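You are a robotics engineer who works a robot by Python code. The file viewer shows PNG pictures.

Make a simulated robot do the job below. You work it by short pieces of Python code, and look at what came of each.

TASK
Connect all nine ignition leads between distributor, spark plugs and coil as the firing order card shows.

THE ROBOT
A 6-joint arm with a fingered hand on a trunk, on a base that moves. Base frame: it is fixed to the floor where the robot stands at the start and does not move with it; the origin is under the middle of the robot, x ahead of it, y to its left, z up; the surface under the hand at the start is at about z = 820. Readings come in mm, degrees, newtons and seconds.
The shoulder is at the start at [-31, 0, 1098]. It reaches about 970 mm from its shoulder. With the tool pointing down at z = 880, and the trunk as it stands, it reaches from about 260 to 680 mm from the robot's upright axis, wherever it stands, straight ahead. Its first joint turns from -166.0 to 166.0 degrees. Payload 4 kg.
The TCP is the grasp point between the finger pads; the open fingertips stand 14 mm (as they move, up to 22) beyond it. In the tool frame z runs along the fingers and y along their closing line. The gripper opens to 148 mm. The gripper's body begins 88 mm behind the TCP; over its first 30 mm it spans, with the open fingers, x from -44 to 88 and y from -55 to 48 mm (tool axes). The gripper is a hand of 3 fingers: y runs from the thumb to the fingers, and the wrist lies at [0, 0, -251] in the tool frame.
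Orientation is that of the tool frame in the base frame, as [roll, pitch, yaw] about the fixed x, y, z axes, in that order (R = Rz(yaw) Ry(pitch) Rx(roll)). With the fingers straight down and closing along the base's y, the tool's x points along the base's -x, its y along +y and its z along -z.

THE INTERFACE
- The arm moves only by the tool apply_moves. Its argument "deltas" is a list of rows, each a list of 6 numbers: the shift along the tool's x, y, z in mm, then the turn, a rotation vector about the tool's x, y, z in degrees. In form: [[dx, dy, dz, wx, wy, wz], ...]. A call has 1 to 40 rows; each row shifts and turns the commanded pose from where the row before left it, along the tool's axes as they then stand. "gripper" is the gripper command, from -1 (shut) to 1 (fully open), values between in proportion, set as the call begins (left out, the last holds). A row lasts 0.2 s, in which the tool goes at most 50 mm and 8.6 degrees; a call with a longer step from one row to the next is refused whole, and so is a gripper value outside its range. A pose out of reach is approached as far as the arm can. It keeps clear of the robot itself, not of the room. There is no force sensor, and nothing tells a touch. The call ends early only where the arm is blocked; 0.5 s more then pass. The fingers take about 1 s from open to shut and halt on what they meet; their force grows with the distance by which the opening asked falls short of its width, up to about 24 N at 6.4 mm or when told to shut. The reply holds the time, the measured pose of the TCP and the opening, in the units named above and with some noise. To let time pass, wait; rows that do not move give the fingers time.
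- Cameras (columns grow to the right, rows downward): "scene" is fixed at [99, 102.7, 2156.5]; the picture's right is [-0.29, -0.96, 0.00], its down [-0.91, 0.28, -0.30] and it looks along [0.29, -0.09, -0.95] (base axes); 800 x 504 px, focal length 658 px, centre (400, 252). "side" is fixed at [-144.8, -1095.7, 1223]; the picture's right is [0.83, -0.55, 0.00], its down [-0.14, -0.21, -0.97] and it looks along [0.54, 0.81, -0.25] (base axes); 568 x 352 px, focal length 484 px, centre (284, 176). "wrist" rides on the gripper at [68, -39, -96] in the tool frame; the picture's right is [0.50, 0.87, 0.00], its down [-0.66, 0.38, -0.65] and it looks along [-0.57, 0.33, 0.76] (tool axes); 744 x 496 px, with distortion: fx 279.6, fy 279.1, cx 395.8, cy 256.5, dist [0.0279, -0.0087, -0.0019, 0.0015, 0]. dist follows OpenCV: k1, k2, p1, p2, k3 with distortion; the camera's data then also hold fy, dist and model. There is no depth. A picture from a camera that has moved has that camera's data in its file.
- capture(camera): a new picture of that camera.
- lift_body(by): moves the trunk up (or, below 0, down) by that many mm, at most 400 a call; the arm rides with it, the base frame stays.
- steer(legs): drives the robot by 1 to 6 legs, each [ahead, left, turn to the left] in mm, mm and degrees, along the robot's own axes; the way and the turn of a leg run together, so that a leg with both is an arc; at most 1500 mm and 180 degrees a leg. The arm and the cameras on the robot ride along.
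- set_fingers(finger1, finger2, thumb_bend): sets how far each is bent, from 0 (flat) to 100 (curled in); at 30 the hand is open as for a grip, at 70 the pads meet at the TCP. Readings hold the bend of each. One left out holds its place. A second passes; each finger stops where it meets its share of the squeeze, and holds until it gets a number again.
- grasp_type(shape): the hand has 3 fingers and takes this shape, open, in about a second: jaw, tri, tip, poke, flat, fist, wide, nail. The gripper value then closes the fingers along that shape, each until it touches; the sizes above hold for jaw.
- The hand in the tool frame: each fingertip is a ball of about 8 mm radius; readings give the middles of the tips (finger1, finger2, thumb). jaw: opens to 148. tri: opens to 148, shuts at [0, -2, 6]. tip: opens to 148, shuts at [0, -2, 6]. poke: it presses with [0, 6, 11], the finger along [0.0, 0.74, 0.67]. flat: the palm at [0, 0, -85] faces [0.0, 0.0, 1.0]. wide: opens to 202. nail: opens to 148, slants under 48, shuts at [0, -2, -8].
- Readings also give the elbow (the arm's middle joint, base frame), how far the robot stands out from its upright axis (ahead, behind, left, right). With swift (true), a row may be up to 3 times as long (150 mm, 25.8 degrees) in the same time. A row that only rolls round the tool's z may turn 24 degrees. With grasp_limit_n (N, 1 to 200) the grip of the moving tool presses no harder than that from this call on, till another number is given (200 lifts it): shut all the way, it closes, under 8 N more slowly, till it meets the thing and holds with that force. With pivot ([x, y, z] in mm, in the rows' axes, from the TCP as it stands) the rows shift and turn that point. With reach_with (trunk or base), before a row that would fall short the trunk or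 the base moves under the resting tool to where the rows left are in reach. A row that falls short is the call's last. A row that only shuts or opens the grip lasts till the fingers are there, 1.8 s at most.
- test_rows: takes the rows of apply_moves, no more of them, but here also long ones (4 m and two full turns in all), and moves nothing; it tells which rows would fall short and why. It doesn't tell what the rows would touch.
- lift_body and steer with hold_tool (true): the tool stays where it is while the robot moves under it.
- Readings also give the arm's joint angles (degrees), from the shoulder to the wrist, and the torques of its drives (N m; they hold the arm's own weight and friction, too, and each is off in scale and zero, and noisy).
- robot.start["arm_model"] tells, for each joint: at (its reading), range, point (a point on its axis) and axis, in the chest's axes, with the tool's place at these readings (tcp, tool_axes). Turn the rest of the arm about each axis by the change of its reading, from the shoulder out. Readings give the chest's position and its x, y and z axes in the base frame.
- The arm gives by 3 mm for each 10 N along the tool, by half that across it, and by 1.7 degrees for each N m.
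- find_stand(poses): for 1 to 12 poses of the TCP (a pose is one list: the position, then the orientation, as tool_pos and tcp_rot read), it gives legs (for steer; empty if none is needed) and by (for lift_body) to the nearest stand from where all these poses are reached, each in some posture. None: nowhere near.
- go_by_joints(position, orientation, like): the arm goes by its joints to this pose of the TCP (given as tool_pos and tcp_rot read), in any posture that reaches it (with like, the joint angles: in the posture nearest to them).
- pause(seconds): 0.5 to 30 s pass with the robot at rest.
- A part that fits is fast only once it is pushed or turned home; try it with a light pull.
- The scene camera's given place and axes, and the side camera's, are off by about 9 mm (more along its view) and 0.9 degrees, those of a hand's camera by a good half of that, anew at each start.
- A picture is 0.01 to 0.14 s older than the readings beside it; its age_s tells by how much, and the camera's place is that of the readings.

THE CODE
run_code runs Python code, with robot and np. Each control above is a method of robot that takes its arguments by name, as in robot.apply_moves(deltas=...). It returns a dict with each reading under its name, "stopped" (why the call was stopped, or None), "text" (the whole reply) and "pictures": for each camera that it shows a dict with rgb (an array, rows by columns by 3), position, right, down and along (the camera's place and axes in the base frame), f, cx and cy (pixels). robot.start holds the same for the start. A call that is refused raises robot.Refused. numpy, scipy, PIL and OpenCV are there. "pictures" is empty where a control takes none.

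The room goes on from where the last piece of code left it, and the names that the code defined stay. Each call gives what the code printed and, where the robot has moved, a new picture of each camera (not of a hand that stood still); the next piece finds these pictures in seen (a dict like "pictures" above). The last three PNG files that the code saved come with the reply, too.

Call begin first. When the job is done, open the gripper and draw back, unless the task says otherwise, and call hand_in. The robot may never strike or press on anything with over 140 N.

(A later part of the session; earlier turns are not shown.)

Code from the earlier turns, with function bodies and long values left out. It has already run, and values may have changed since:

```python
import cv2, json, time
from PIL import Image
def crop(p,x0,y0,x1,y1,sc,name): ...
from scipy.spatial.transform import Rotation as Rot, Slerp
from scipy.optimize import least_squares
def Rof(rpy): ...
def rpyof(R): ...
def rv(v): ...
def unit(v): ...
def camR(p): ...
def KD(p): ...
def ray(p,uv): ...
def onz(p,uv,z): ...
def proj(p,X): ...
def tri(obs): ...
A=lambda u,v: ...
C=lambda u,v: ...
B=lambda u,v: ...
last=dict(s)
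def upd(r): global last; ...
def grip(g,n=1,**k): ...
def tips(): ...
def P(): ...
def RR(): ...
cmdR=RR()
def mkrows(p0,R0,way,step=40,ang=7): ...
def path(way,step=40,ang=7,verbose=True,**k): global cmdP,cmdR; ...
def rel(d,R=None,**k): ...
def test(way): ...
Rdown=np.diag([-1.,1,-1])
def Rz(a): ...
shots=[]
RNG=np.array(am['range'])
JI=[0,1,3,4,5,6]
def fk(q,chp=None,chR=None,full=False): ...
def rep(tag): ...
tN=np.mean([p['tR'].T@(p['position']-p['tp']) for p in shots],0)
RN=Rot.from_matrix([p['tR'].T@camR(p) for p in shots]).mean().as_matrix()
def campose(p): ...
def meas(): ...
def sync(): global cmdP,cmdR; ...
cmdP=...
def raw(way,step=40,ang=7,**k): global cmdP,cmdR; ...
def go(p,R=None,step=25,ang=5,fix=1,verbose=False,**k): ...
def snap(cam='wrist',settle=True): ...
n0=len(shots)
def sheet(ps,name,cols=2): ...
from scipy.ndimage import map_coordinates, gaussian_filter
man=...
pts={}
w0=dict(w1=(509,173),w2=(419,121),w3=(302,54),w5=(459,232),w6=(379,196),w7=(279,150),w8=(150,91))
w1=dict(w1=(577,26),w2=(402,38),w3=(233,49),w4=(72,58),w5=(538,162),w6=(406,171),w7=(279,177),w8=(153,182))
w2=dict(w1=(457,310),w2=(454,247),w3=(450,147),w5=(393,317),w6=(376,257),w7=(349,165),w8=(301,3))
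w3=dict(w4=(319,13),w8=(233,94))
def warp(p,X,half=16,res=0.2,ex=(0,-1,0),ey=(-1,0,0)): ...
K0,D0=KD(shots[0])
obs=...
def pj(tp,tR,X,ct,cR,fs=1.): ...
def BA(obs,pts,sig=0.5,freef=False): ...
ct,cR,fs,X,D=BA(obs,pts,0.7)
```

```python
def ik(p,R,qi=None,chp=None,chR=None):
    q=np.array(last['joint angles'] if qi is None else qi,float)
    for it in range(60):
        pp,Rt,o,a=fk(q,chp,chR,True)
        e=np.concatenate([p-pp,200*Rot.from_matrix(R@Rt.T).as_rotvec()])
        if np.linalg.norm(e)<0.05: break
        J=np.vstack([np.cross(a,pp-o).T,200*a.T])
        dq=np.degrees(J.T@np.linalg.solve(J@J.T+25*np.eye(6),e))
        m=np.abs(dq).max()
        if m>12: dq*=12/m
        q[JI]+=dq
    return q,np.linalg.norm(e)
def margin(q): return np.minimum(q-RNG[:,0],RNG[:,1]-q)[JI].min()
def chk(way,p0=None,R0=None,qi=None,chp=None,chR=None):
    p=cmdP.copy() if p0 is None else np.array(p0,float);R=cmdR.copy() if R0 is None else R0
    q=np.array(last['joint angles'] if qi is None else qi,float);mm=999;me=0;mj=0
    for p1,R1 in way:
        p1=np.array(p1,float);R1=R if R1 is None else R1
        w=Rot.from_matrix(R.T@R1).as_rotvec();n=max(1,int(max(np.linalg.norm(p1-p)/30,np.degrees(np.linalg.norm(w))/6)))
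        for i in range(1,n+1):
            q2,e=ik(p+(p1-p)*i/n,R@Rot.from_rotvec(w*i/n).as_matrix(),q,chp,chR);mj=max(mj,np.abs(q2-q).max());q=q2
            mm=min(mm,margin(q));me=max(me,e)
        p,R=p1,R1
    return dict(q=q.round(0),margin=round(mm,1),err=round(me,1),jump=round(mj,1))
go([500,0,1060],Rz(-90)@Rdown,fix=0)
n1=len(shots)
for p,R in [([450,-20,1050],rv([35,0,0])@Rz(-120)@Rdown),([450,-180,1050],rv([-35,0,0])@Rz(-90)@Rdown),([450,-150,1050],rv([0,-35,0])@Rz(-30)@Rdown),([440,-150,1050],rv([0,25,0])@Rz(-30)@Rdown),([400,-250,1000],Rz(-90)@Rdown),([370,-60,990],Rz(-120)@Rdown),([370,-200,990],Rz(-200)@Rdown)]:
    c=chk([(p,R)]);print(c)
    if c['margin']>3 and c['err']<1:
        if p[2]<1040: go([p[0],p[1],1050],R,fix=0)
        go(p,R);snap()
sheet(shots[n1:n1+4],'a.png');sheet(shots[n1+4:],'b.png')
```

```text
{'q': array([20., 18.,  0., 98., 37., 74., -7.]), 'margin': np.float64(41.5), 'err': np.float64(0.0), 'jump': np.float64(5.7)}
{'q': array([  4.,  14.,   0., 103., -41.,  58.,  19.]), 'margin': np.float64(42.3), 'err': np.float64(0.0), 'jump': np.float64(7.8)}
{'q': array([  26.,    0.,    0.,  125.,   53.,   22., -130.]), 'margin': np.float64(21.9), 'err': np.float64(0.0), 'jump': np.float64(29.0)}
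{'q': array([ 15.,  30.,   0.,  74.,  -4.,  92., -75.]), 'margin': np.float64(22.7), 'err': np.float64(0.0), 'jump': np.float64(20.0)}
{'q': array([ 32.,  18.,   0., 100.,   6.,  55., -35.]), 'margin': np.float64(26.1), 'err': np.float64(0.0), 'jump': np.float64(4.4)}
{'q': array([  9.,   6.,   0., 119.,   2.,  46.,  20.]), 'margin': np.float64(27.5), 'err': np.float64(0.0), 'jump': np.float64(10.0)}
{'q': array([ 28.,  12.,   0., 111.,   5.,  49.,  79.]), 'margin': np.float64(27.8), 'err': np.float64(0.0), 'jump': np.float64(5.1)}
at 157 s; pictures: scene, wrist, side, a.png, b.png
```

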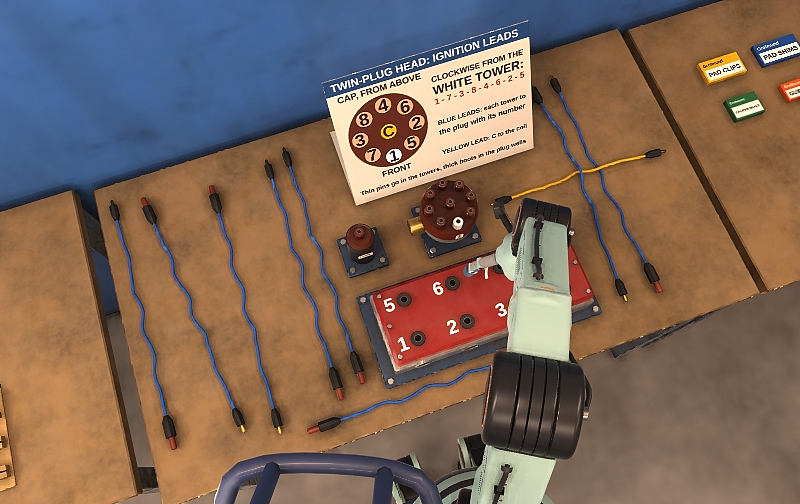

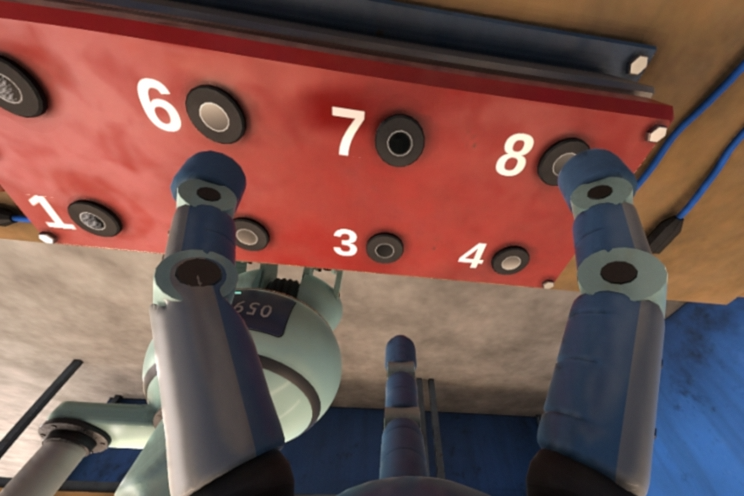

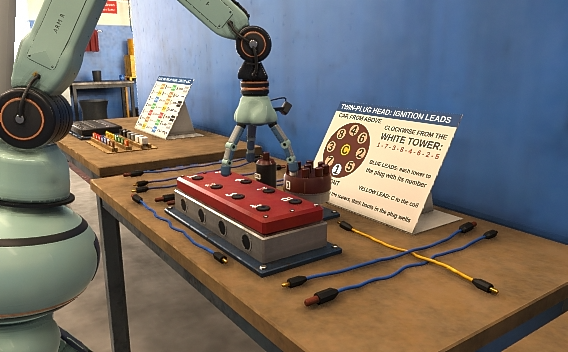

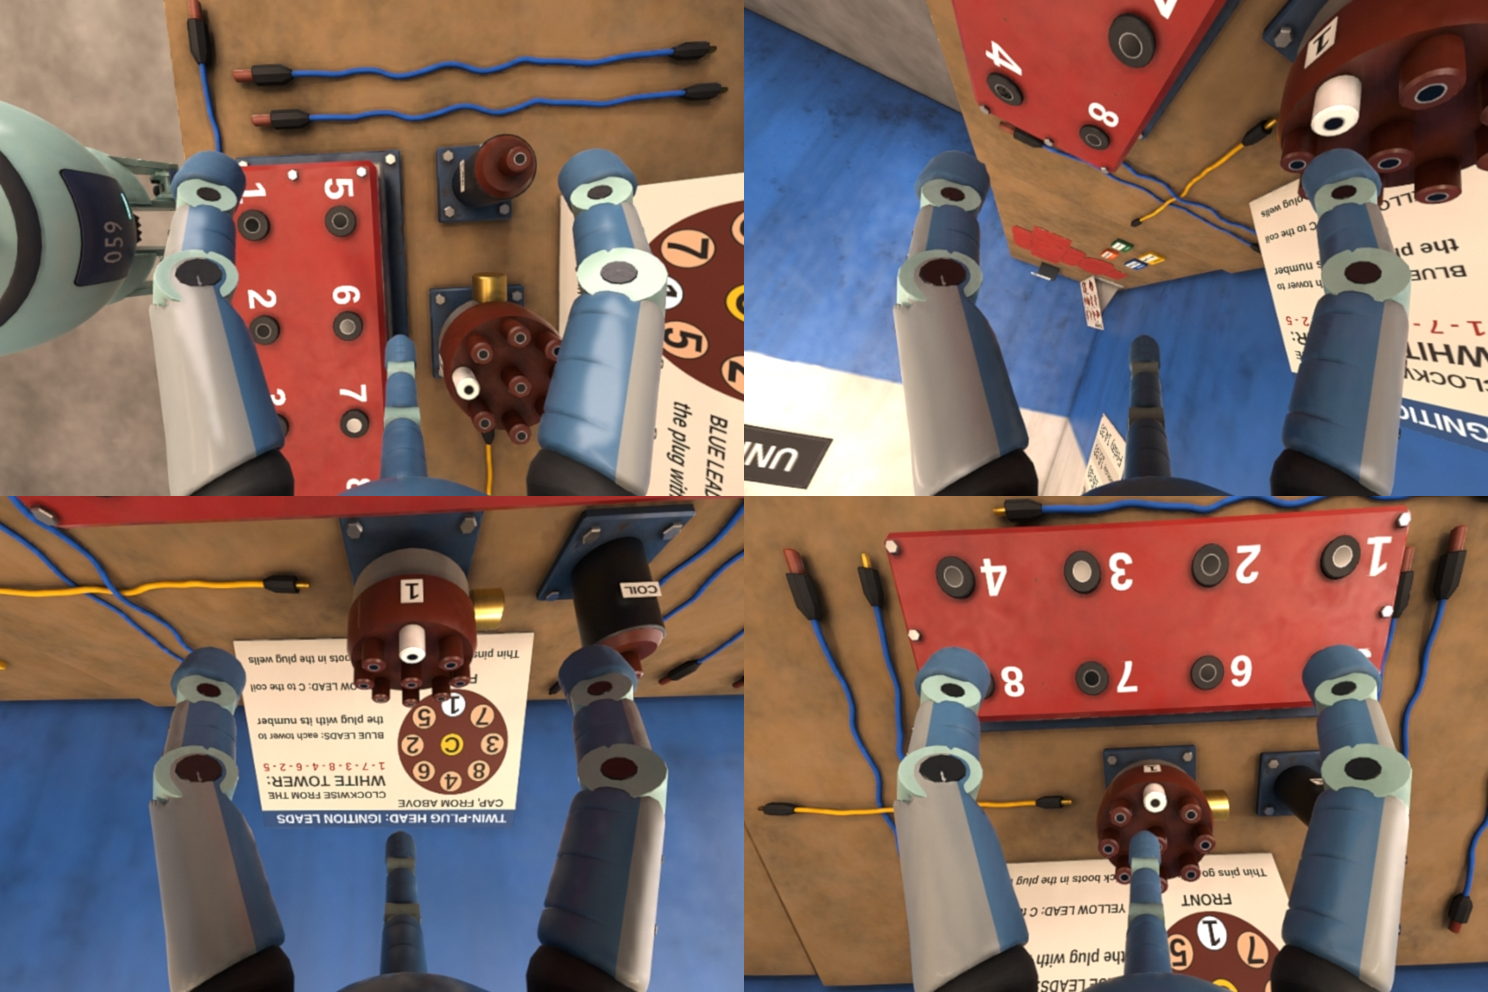

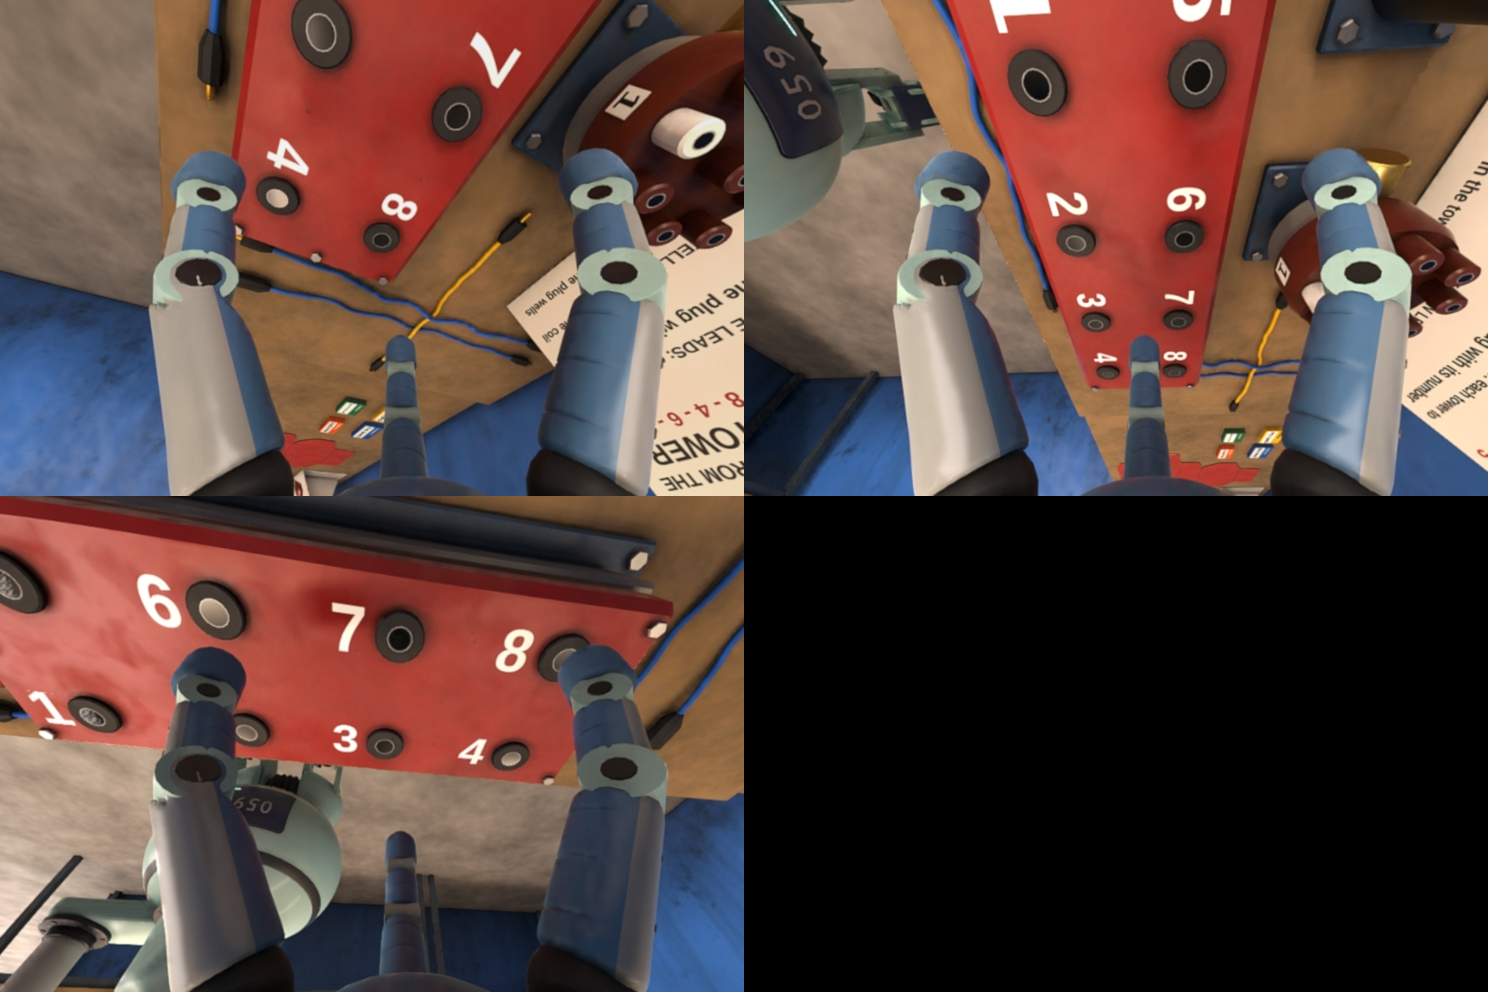

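```python
ex={n1:dict(w1=(254,223),w5=(340,220),w2=(263,329),w6=(347,327),w7=(354,425),K=(519,158),T1=(468,390),T7=(483,354),TC=(520,387)),
n1+1:dict(w7=(386,44),w4=(260,90),w8=(349,138),T1=(591,123),T7=(688,92),TC=(645,163)),
n1+2:dict(T1=(412,161),T5=(373,169),T7=(452,167),TC=(412,188)),
n1+3:dict(w4=(210,80),w3=(337,75),w2=(467,68),w1=(598,59),w7=(347,182),w6=(463,176),T1=(411,306))}
obs2=obs+[(k,n,np.array(uv,float)) for k,m in ex.items() for n,uv in m.items()]
ct,cR,fs,X,D=BA(obs2,X,0.7)
def cal(p,k=None):
    q=dict(p);tp,tR=p['tp'],p['tR']
    if k is not None and k in D: tp=tp+D[k][:3];tR=rv(D[k][3:])@tR
    M=tR@cR;q['position']=tp+tR@ct;q['right'],q['down'],q['along']=M.T;q['tp']=tp;q['tR']=tR
    return q
def ringfind(p,X0,kind,search=4.):
    res=0.2;half=(16 if kind=='w' else 10)+search
    im=warp(p,X0,half,res).astype(np.float32);g=im.mean(2)
    gy,gx=np.gradient(gaussian_filter(g,1.0))
    th=np.linspace(0,2*np.pi,48,endpoint=False);c=(g.shape[0]-1)/2
    rad=np.arange(4.5,8.6,0.4) if kind=='w' else np.arange(2.2,5.6,0.3)
    def score(du,dv):
        du=np.atleast_1d(du)[:,None,None];dv=np.atleast_1d(dv)[:,None,None]
        U=c+(du+rad[:,None]*np.cos(th))/res;V=c+(dv+rad[:,None]*np.sin(th))/res
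        gr=map_coordinates(gx,[V,U],order=1)*np.cos(th)+map_coordinates(gy,[V,U],order=1)*np.sin(th)
        return (gr.mean(2)**2).sum(1),(gr**2).mean(2).sum(1)
    o=np.arange(-search,search+.01,0.4);U,V=np.meshgrid(o,o);a,b=score(U.ravel(),V.ravel());i=np.argmax(a*a/(b+1e-6))
    o=np.arange(-.4,.41,0.05);U2,V2=np.meshgrid(U.ravel()[i]+o,V.ravel()[i]+o);a,b=score(U2.ravel(),V2.ravel());i=np.argmax(a)
    Xf=X0+U2.ravel()[i]*np.array([0,-1,0])+V2.ravel()[i]*np.array([-1,0,0])
    return Xf,a[i]/(b[i]+1e-6),a[i]
obs3=[]
for k,p in enumerate(shots):
    q=cal(p,k)
    for n in X:
        v=X[n]-q['position'];d=np.linalg.norm(v)
        if v@q['along']/d<0.55 or -v[2]/d<0.6 or d>(330 if n[0]=='w' else 260): continue
        uv=proj(q,X[n])[0]
        if not(15<uv[0]<729 and 15<uv[1]<480): continue
        Xf,qual,a=ringfind(q,X[n],'w' if n[0]=='w' else 't')
        if qual>0.75 and a>2: obs3.append((k,n,proj(q,Xf)[0]))
print(len(obs3))
ct,cR,fs,X,D=BA(obs3,X,0.25)
for n in X: print(n,X[n],sum(o[1]==n for o in obs3))
_=BA(obs3,X,0.25,True)
print(ct)
```

```text
mount [10.1  -8.78 -2.48 -0.35 -0.14  0.22  0.  ] sd [0.65 0.57 0.84 0.13 0.15 0.14 0.  ] rms px 0.5116429593981443 pose rms [0.47 0.36 0.29 0.02 0.02 0.04]
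183
mount [ 9.83 -8.71 -3.32 -0.26  0.01  0.2   0.  ] sd [0.29 0.29 0.8  0.04 0.05 0.09 0.  ] rms px 0.05299622031978762 pose rms [0.52 0.53 0.41 0.02 0.02 0.04]
K [544.04  51.88 954.64] 4
T1 [ 507.8  -139.83  954.67] 12
T2 [ 553.58 -182.02  954.69] 6
T3 [550.02 -94.06 954.64] 6
T4 [ 595.85 -136.24  954.66] 6
T5 [ 521.97 -170.43  954.71] 10
T6 [ 584.2  -167.85  954.73] 6
T7 [ 519.42 -108.19  954.7 ] 12
T8 [ 581.66 -105.68  954.69] 6
TC [ 551.81 -138.03  954.74] 8
w1 [315.64   2.51 924.75] 9
w2 [319.8  -97.41 924.73] 16
w3 [ 323.92 -197.35  924.72] 14
w4 [ 328.05 -297.15  924.89] 9
w5 [395.62   5.8  924.68] 12
w6 [399.73 -94.19 924.68] 18
w7 [ 403.81 -194.12  924.81] 19
w8 [ 407.79 -293.79  925.1 ] 10
mount [10.02 -8.8  -3.45 -0.27  0.    0.2   0.17] sd [0.34 0.3  0.81 0.04 0.05 0.09 0.17] rms px 0.05104409361394609 pose rms [0.53 0.53 0.41 0.02 0.02 0.04]
[ 77.01 -48.05 -98.31]
at 157 s; pictures: none, as the robot has not moved
```

```python
S={n:X[n].copy() for n in X}
for n in S: S[n][2]=924.7 if n[0]=='w' else 954.7
def look(): return cal(snap())
def mark(p,Xs,col=(0,255,0),im=None,sc=1,r=2):
    im=p['rgb'].copy() if im is None else im
    for u in proj(p,Xs): cv2.circle(im,(int(round((u[0]+.5)*sc*16-8)),int(round((u[1]+.5)*sc*16-8))),r*16,col,1,cv2.LINE_AA,4)
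    return im
def ortho(p,c,z,hx,hy,res,grid=10):
    # up = +x, left = +y
    xs=np.arange(c[0]+hx,c[0]-hx-1e-6,-res);ys=np.arange(c[1]+hy,c[1]-hy-1e-6,-res)
    Y,Xx=np.meshgrid(ys,xs);Q=np.stack([Xx,Y,np.full_like(Y,z)],-1).reshape(-1,3)
    uv=proj(p,Q).reshape(Y.shape+(2,)).astype(np.float32)
    bad=(((Q-p['position'])@p['along'])/np.linalg.norm(Q-p['position'],axis=1)<0.45).reshape(Y.shape)
    im=cv2.remap(p['rgb'],uv[...,0],uv[...,1],cv2.INTER_CUBIC);im[bad]=0
    im=(255*(im/255.)**0.75).astype(np.uint8)
    if grid:
        for x in np.arange(np.ceil(xs[-1]/grid)*grid,xs[0],grid):
            v=int(round((xs[0]-x)/res));cv2.line(im,(0,v),(6,v),(255,255,255),1);cv2.putText(im,'%d'%x,(8,v+4),0,0.4,(255,255,255),1,cv2.LINE_AA)
            for y in np.arange(np.ceil(ys[-1]/grid)*grid,ys[0],grid):
                u=int(round((ys[0]-y)/res));cv2.circle(im,(u,v),1,(0,255,0),-1)
        for y in np.arange(np.ceil(ys[-1]/grid)*grid,ys[0],grid):
            u=int(round((ys[0]-y)/res));cv2.line(im,(u,0),(u,6),(255,255,255),1);cv2.putText(im,'%d'%y,(u-14,18),0,0.4,(255,255,255),1,cv2.LINE_AA)
    return im
go([370,-100,1060],Rz(-100)@Rdown,fix=0)
go([330,250,1040],Rz(-30)@Rdown,fix=0)
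go([310,330,900],Rz(-30)@Rdown);pa=look()
go([340,200,950],Rz(-30)@Rdown);pb=look()
Image.fromarray(ortho(pa,(270,350),828,60,70,0.125)).save('a.png')
Image.fromarray(ortho(pb,(270,200),830,90,90,0.2)).save('b.png')
im=cv2.resize(pb['rgb'],None,fx=2,fy=2,interpolation=cv2.INTER_CUBIC)
Image.fromarray(mark(pb,pb['tp']+pb['tips']@pb['tR'].T,im=im,sc=2,r=4)).save('c.png')
```

```text
at 171 s; pictures: scene, wrist, side, a.png, b.png, c.png
```

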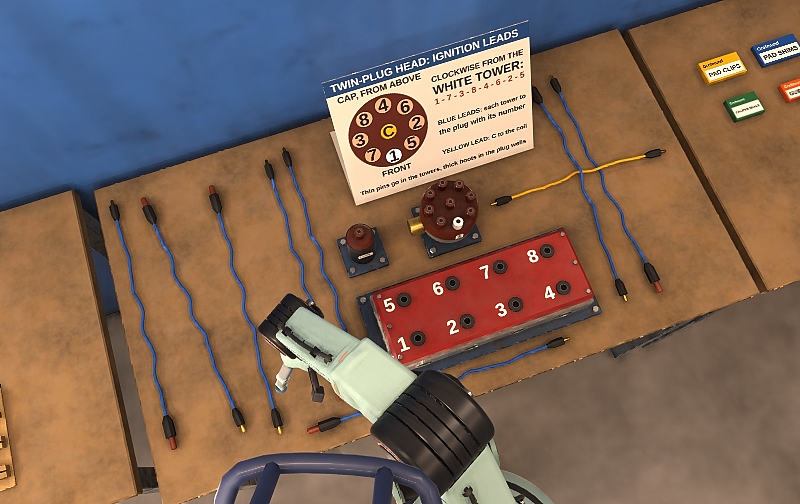

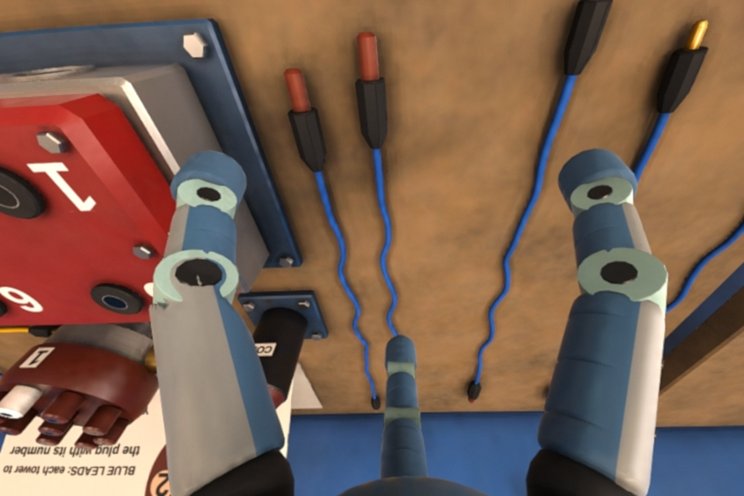

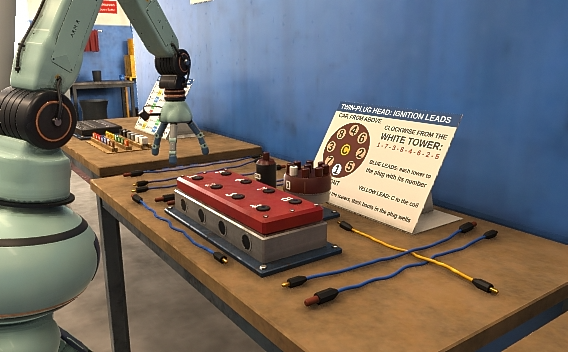

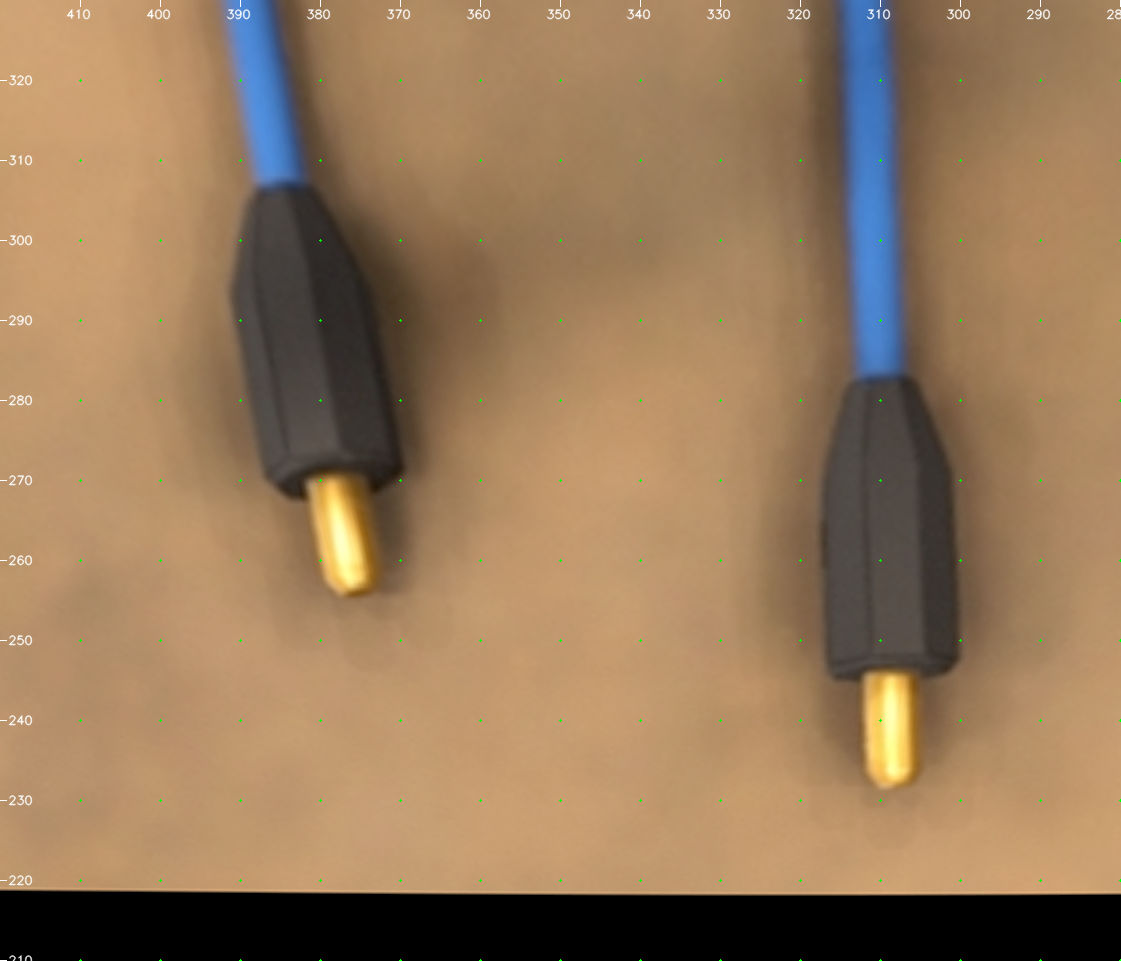

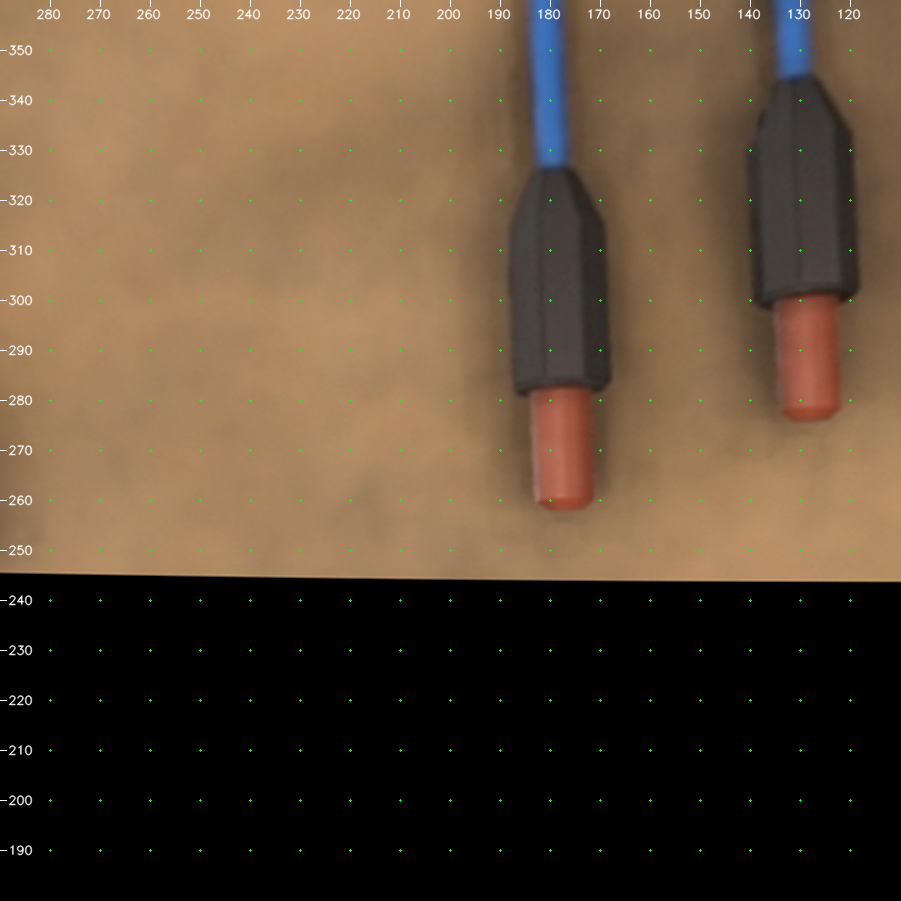

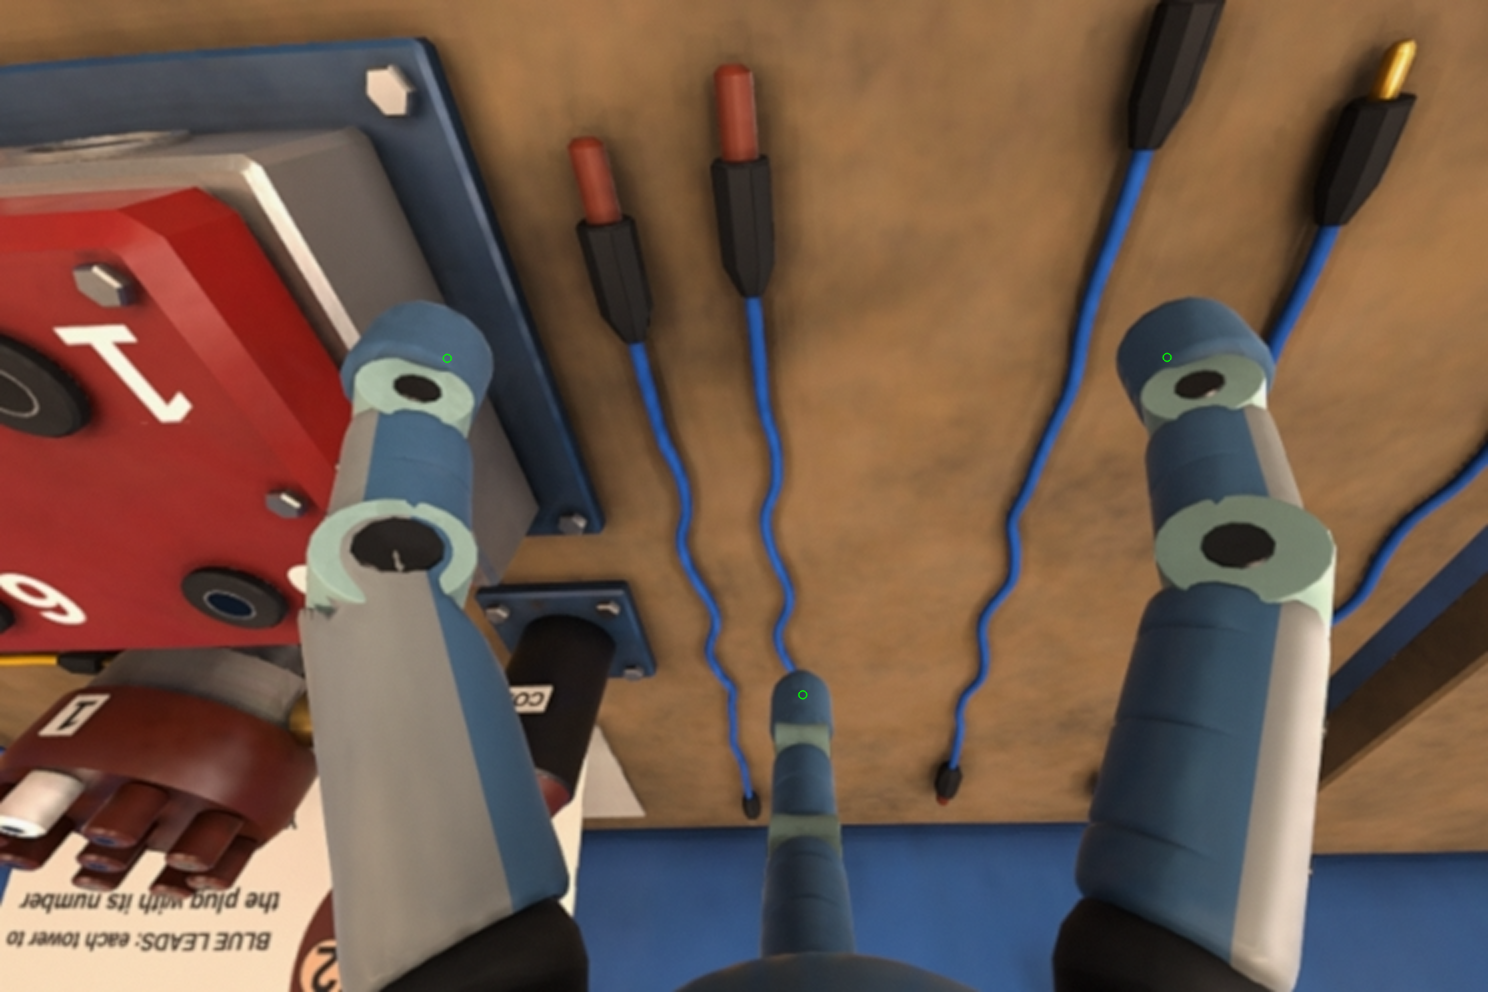

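```python
grip(-0.68,2);p=look();print(last['fingertips'],last['bend'],last['finger_gap'])
def plane(p,o,eu,ev,ur,vr,res,grid=10):
    us=np.arange(ur[0],ur[1],res);vs=np.arange(vr[0],vr[1],res);U,V=np.meshgrid(us,vs)
    Q=(o+U[...,None]*np.array(eu)+V[...,None]*np.array(ev)).reshape(-1,3)
    uv=proj(p,Q).reshape(U.shape+(2,)).astype(np.float32)
    im=cv2.remap(p['rgb'],uv[...,0],uv[...,1],cv2.INTER_CUBIC);im=(255*(im/255.)**0.75).astype(np.uint8)
    if grid:
        for u in np.arange(np.ceil(ur[0]/grid)*grid,ur[1],grid):
            a=int(round((u-ur[0])/res));cv2.putText(im,'%d'%u,(a-8,12),0,0.4,(255,255,255),1,cv2.LINE_AA)
            for v in np.arange(np.ceil(vr[0]/grid)*grid,vr[1],grid):
                b=int(round((v-vr[0])/res));cv2.circle(im,(a,b),1,(0,255,0),-1)
                if u<ur[0]+grid: cv2.putText(im,'%d'%v,(2,b+4),0,0.4,(255,255,255),1,cv2.LINE_AA)
    return im
e1=p['tR']@np.array([.866,.5,0]);ez=p['tR'][:,2];e3=p['tR']@np.array([0,-1.,0])
sheet([plane(p,p['tp'],e1,ez,(-10,75),(-90,35),0.16),plane(p,p['tp'],e3,ez,(-10,75),(-90,35),0.16)],'a.png')
UP=np.array([0,0,1.])
def pickR(d,al):
    d=unit([d[0],d[1],0]);a=np.radians(al)
    z=np.cos(a)*d-np.sin(a)*UP;y=-np.sin(a)*d-np.cos(a)*UP
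    return np.array([np.cross(y,z),y,z]).T
def insR(az,al):
    # az: world azimuth of the thumb side
    t=np.array([np.cos(np.radians(az)),np.sin(np.radians(az)),0]);a=np.radians(al)
    z=-np.cos(a)*UP-np.sin(a)*t;y=np.sin(a)*UP-np.cos(a)*t
    return np.array([np.cross(y,z),y,z]).T
def iks(p,R,n=30,chp=None,chR=None):
    out=[];rg=np.random.default_rng(0)
    for i in range(n):
        qi=np.array([np.degrees(-np.arctan2(p[1],p[0])),20,0,90,rg.uniform(-160,160),rg.uniform(-100,100),rg.uniform(-170,170)])
        q,e=ik(np.array(p,float),R,qi,chp,chR)
        q=(q+180)%360-180
        if e<0.5 and q[3]>0 and not any(np.abs(q-o).max()<2 for o in out): out.append(q)
    return [(o.round(0),round(margin(o))) for o in out]
for pp,d in [([305,130,830],[-1,0]),([265,309,830],[-1,0]),([800,155,830],[1,0]),([650,155,830],[1,0]),([222,235,830],[0,1]),([400,250,830],[0,1]),([400,250,830],[0,-1]),([400,250,830],[1,0])]:
    print(pp,d,iks(pp,pickR(d,33),8))
for az in [0,60,120,180,240,300]: print(az,iks([560,-138,975],insR(az,33),8))
```

```text
[[17.0, 10.1, 5.1], [-16.8, 9.7, 6.3], [0.5, -20.4, 6.5]] [64.0, 63.0, 63.0] 24.3
[305, 130, 830] [-1, 0] [(array([ -13.,   53.,    0.,   86., -170.,  -88., -172.]), -6), (array([-13.,  53.,   0.,  86.,  10.,  88.,   8.]), 27)]
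[265, 309, 830] [-1, 0] [(array([ -31.,   58.,    0.,   78., -158.,  -88., -159.]), 6), (array([-31.,  58.,   0.,  78.,  22.,  88.,  21.]), 27)]
[800, 155, 830] [1, 0] [(array([-14.,  63.,   0.,  63.,  49., -17., 138.]), 34), (array([ -14.,   63.,    0.,   63., -131.,   17.,  -42.]), 33)]
[650, 155, 830] [1, 0] [(array([-18.,  48.,   0., 102.,  27., -38., 166.]), 6), (array([ -18.,   48.,    0.,  102., -153.,   38.,  -14.]), 11)]
[222, 235, 830] [0, 1] [(array([ -5.,  41.,   0., 146., -75., -59., 161.]), 1), (array([ -5.,  41.,   0., 146., 105.,  59., -19.]), 1)]
[400, 250, 830] [0, 1] [(array([  -5.,   44.,    0.,  115.,  -93.,  -56., -165.]), 7), (array([ -5.,  44.,   0., 115.,  87.,  56.,  15.]), 32)]
[400, 250, 830] [0, -1] [(array([-46.,  64.,   0.,  66., 140., -94., 155.]), 17), (array([-46.,  64.,   0.,  66., -40.,  94., -25.]), 21)]
[400, 250, 830] [1, 0] [(array([-46.,  44.,   0., 133.,  48., -63., 177.]), -5), (array([ -46.,   44.,    0.,  133., -132.,   63.,   -3.]), 14)]
0 []
60 [(array([  2.,  46.,   0.,  59., 151., -85., -54.]), 13), (array([  2.,  46.,   0.,  59., -29.,  85., 126.]), 30)]
120 [(array([  2.,  25.,   0.,  98., 133., -39., -87.]), 31), (array([  2.,  25.,   0.,  98., -47.,  39.,  93.]), 49)]
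180 [(array([  17.,   20.,    0.,  109., -133.,  -16.,  121.]), 31), (array([ 17.,  20.,   0., 109.,  47.,  16., -59.]), 38)]
240 [(array([  27.,   34.,    0.,   84., -137.,  -61.,   69.]), 27), (array([  27.,   34.,    0.,   84.,   43.,   61., -111.]), 54)]
300 [(array([  22.,   59.,    0.,   33., -156., -106.,   39.]), 8), (array([  22.,   59.,    0.,   33.,   24.,  106., -141.]), 9)]
at 175 s; pictures: scene, wrist, side, a.png
```

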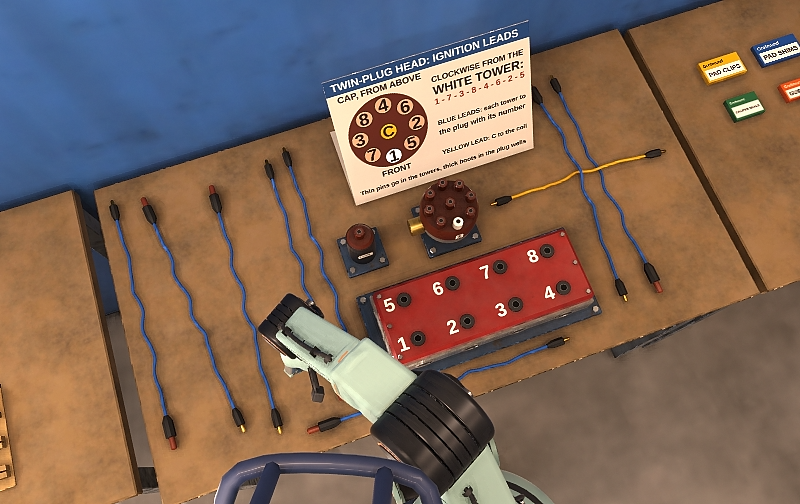

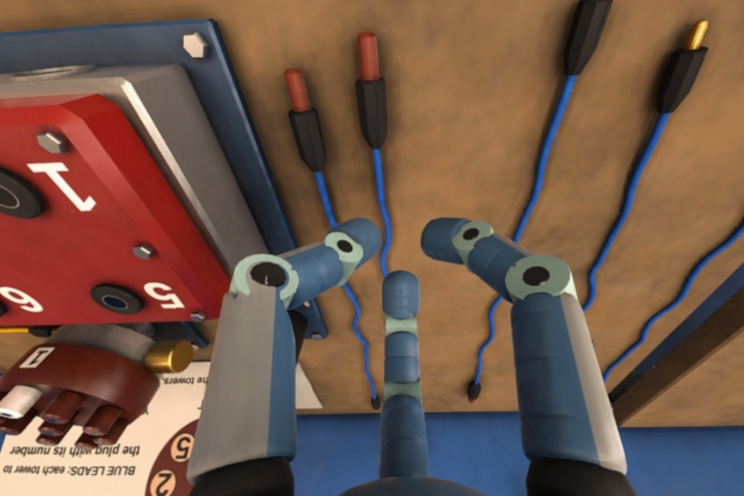

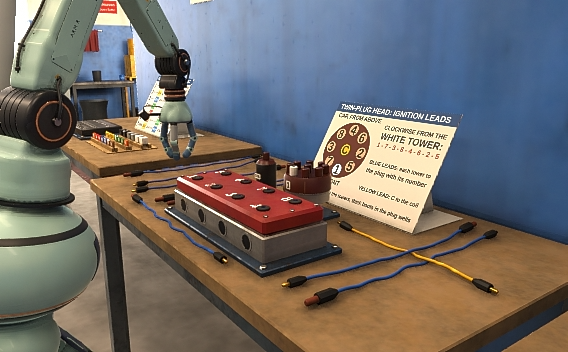

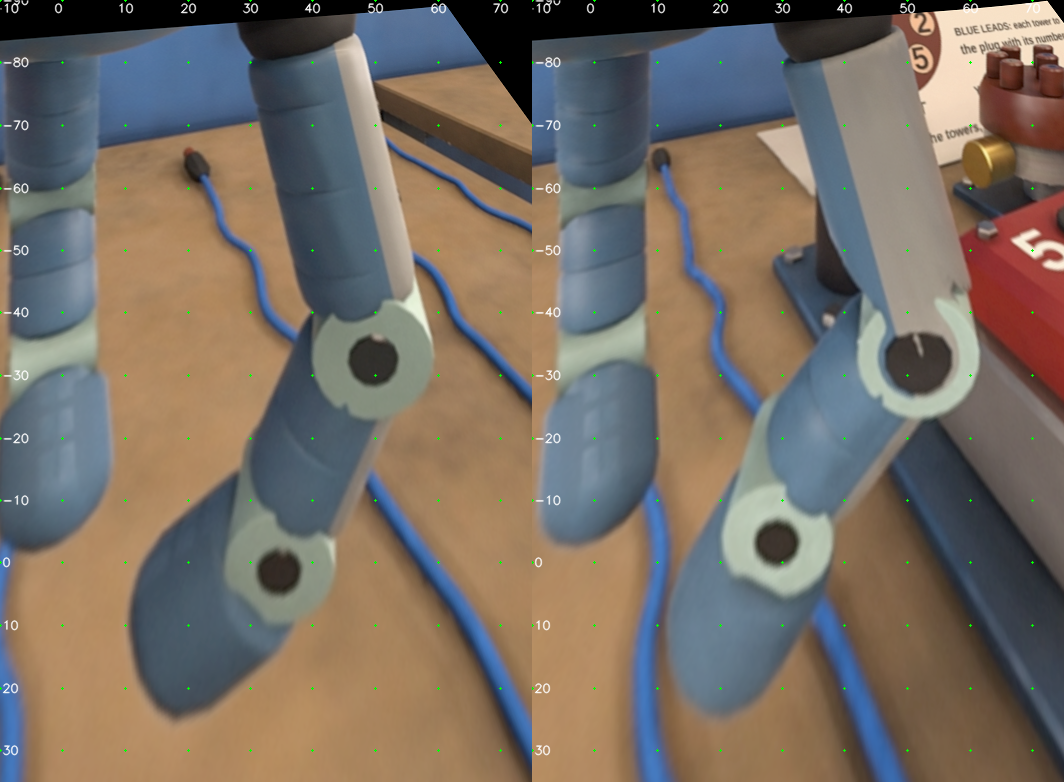

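```python
TZ=819.8
PL={'pin':dict(R=8.,rt=3.5,lt=15.,lb=24.,lc=12.),'boot':dict(R=9.5,rt=6.,lt=24.,lb=32.,lc=12.)}
def fing(**k):
    r=upd(robot.set_fingers(**k));print('bend',r['bend'],'tips',r['fingertips']);return r
def pickpose(kind,base,d,al,s_=None,dh=1.5):
    m=PL[kind];d=unit([d[0],d[1],0]);R=pickR(d,al)
    s_=m['lb']-5 if s_ is None else s_
    c=np.array([base[0],base[1],TZ+m['R']+dh])-d*s_
    r=(m['R']+8)/0.866
    return c-R@np.array([0,0.5*r,6]),R
d=unit([-69,-3.5,0]);pp,Rp=pickpose('boot',(301,129),d,33)
way=[([340,200,1000],None),([330,200,1000],Rz(-90)@Rdown),([310,170,960],Rp),(pp+[0,0,60],Rp),(pp,Rp)]
print(chk(way))
fing(finger1=60,finger2=60,thumb_bend=55)
for w in way[:-1]: go(*w,fix=0)
go(pp+[0,0,50],Rp,verbose=True);p=look()
Image.fromarray(ortho(p,(310,130),TZ+9.5,50,50,0.125)).save('a.png')
```

```text
{'q': array([-14.,  54.,   0.,  81.,   8.,  92.,   8.]), 'margin': np.float64(14.7), 'err': np.float64(0.0), 'jump': np.float64(7.7)}
bend [60.0, 60.0, 55.0] tips [[21.9, 12.5, 6.1], [-22.9, 13.2, 6.1], [-0.2, -36.3, 5.7]]
at [328.2  128.09 893.54] err [ 0.7  -2.26  1.  ] q [-13.9, 48.2, 0.0, 83.4, 7.7, 95.9, 8.6]
at 184 s; pictures: scene, wrist, side, a.png
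```

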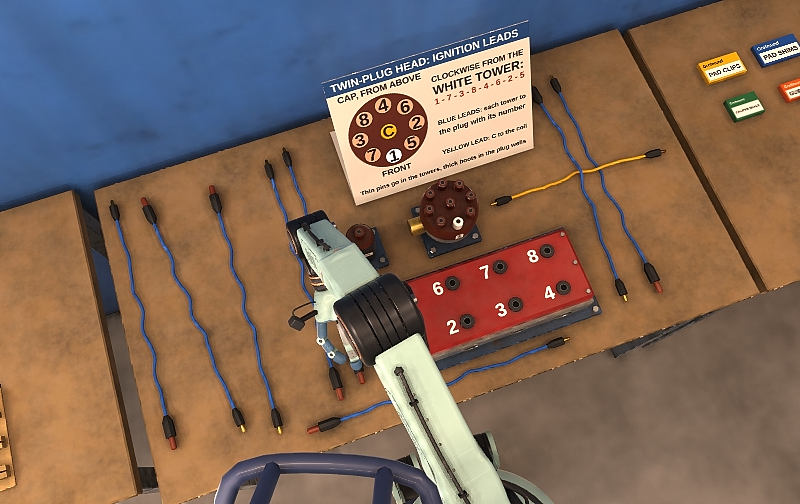

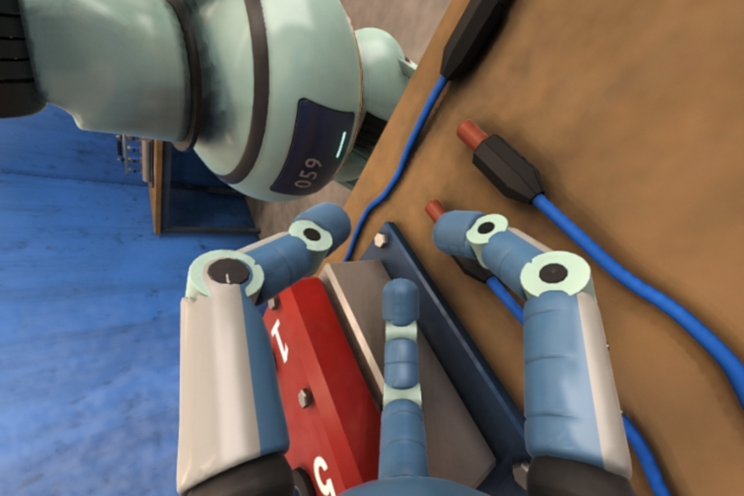

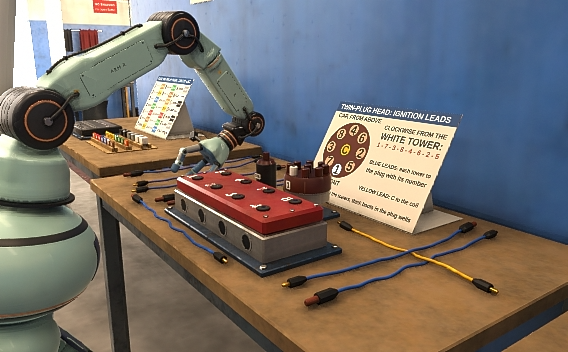

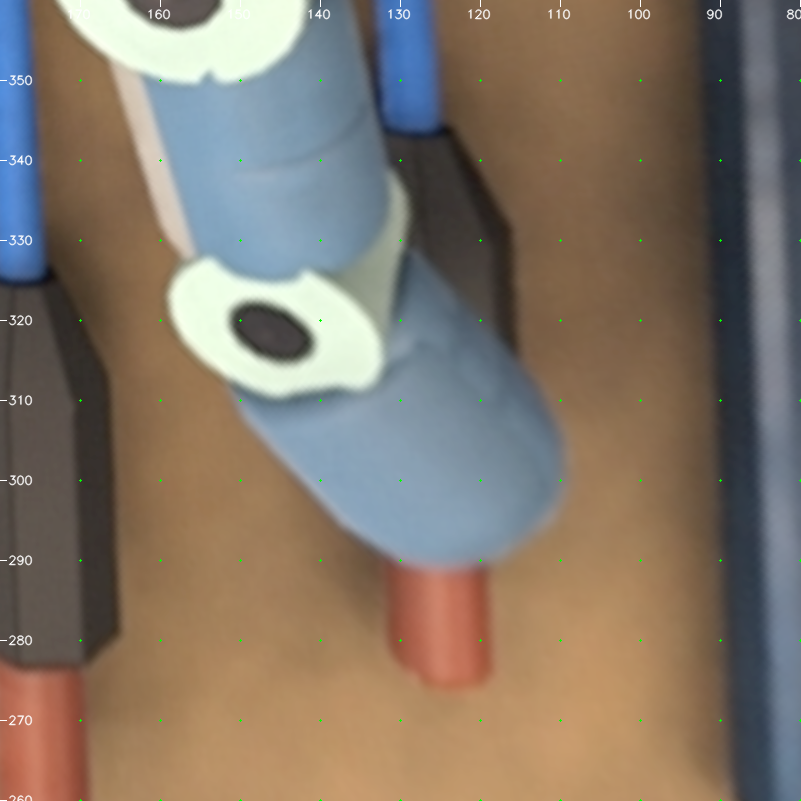

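```python
LOG=[]
kfP=np.diag([4.,4.]);fkb=np.zeros(3)
def kf_pred(rows):
    global kfP
    r=np.array(rows);L=np.maximum(np.linalg.norm(r[:,:3],axis=1),np.linalg.norm(r[:,3:],axis=1)*5.8)
    kfP=kfP+np.diag([np.sum((0.05*L)**2)+0.02,(0.004*L.sum())**2+0.002])
def kf_upd(cam=True):
    global kfP,fkb,cmdP,cmdR
    zs=[(P(),[1,0],0.5),(fk(last['joint angles'])[0],[1,1],0.22)];Rs=[RR()]
    if cam:
        a,b=meas();zs.append((a,[1,0],0.5));Rs.append(b)
    x=np.array([cmdP,fkb])
    for z,H,v in zs:
        H=np.array(H,float);Kk=kfP@H/(H@kfP@H+v);x=x+np.outer(Kk,z-H@x);kfP=kfP-np.outer(Kk,H@kfP)
    cmdP,fkb=x[0].copy(),x[1].copy();cmdR=Rot.from_matrix(Rs).mean().as_matrix()
    LOG.append((last['joint angles'],last['chest position'],last['chest axes'],[z[0] for z in zs],cmdR))
def sync():
    global kfP
    kfP=kfP+np.diag([100,0.5]);kf_upd()
def raw(way,step=40,ang=7,filt=True,**k):
    global cmdP,cmdR
    rows,p,R=mkrows(cmdP,cmdR,way,step,ang)
    for i in range(0,len(rows),40):
        r=upd(robot.apply_moves(deltas=rows[i:i+40],**k))
        if r['stopped'] or 'out of reach' in r['text']:
            print([l for l in r['text'].split('\n') if 'reach' in l or 'block' in l or 'stop' in l]); sync(); return False
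    cmdP,cmdR=p,R
    kf_pred(rows)
    if filt: kf_upd()
    return True
def go(p,R=None,step=25,ang=5,fix=1,verbose=False,**k):
    p=np.array(p,float);R=cmdR.copy() if R is None else R
    if not raw([(p,R)],step,ang,**k): raise RuntimeError('move failed at %s q %s'%(P(),last['joint angles']))
    e=np.linalg.norm(p-cmdP);ea=np.degrees(Rot.from_matrix(R@cmdR.T).magnitude())
    if e>25 or ea>6: raise RuntimeError('far off %s %s'%(p-cmdP,ea))
    for i in range(fix):
        if not raw([(p+[0,0,1.0*(fix-1-i)],R)],2.5,0.5): raise RuntimeError('fix failed')
    if verbose: print('at',cmdP,'err',cmdP-p,'sd',np.sqrt(kfP[0,0]).round(2),'fkb',fkb,'q',last['joint angles'])
    return True
def look(settle=True):
    if settle: upd(robot.pause(seconds=0.5))
    p=dict(robot.capture(camera='wrist')['pictures']['wrist'])
    p['tips']=tips();p['q']=last['joint angles'];p['tp']=cmdP.copy();p['tR']=Rot.from_matrix([campose(p)[1],RR()]).mean().as_matrix()
    return cal(p)
sync()
go(pp+[0,0,30]+np.array([10,0,0]),Rp,step=5,fix=3,verbose=True);p1=look()
go(pp+[0,0,12],Rp,step=3,fix=2,verbose=True);p2=look()
sheet([ortho(p,(310,130),TZ+9.5,50,40,0.14) for p in (p1,p2)],'a.png')
print(last['joint torques'])
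```

```text
at [337.62 130.24 872.45] err [ 0.13 -0.11 -0.09] sd 0.27 fkb [-1.05 -0.41  1.49] q [-13.6, 51.8, 0.0, 79.8, 7.6, 96.2, 8.2]
at [327.32 130.48 854.66] err [-0.18  0.14  0.12] sd 0.26 fkb [-0.88 -0.46  1.37] q [-13.7, 52.7, 0.0, 81.8, 8.0, 93.2, 8.1]
[-0.99, -17.67, -0.2, -2.98, 0.26, 0.99, -0.09]
at 191 s; pictures: scene, wrist, side, a.png
```

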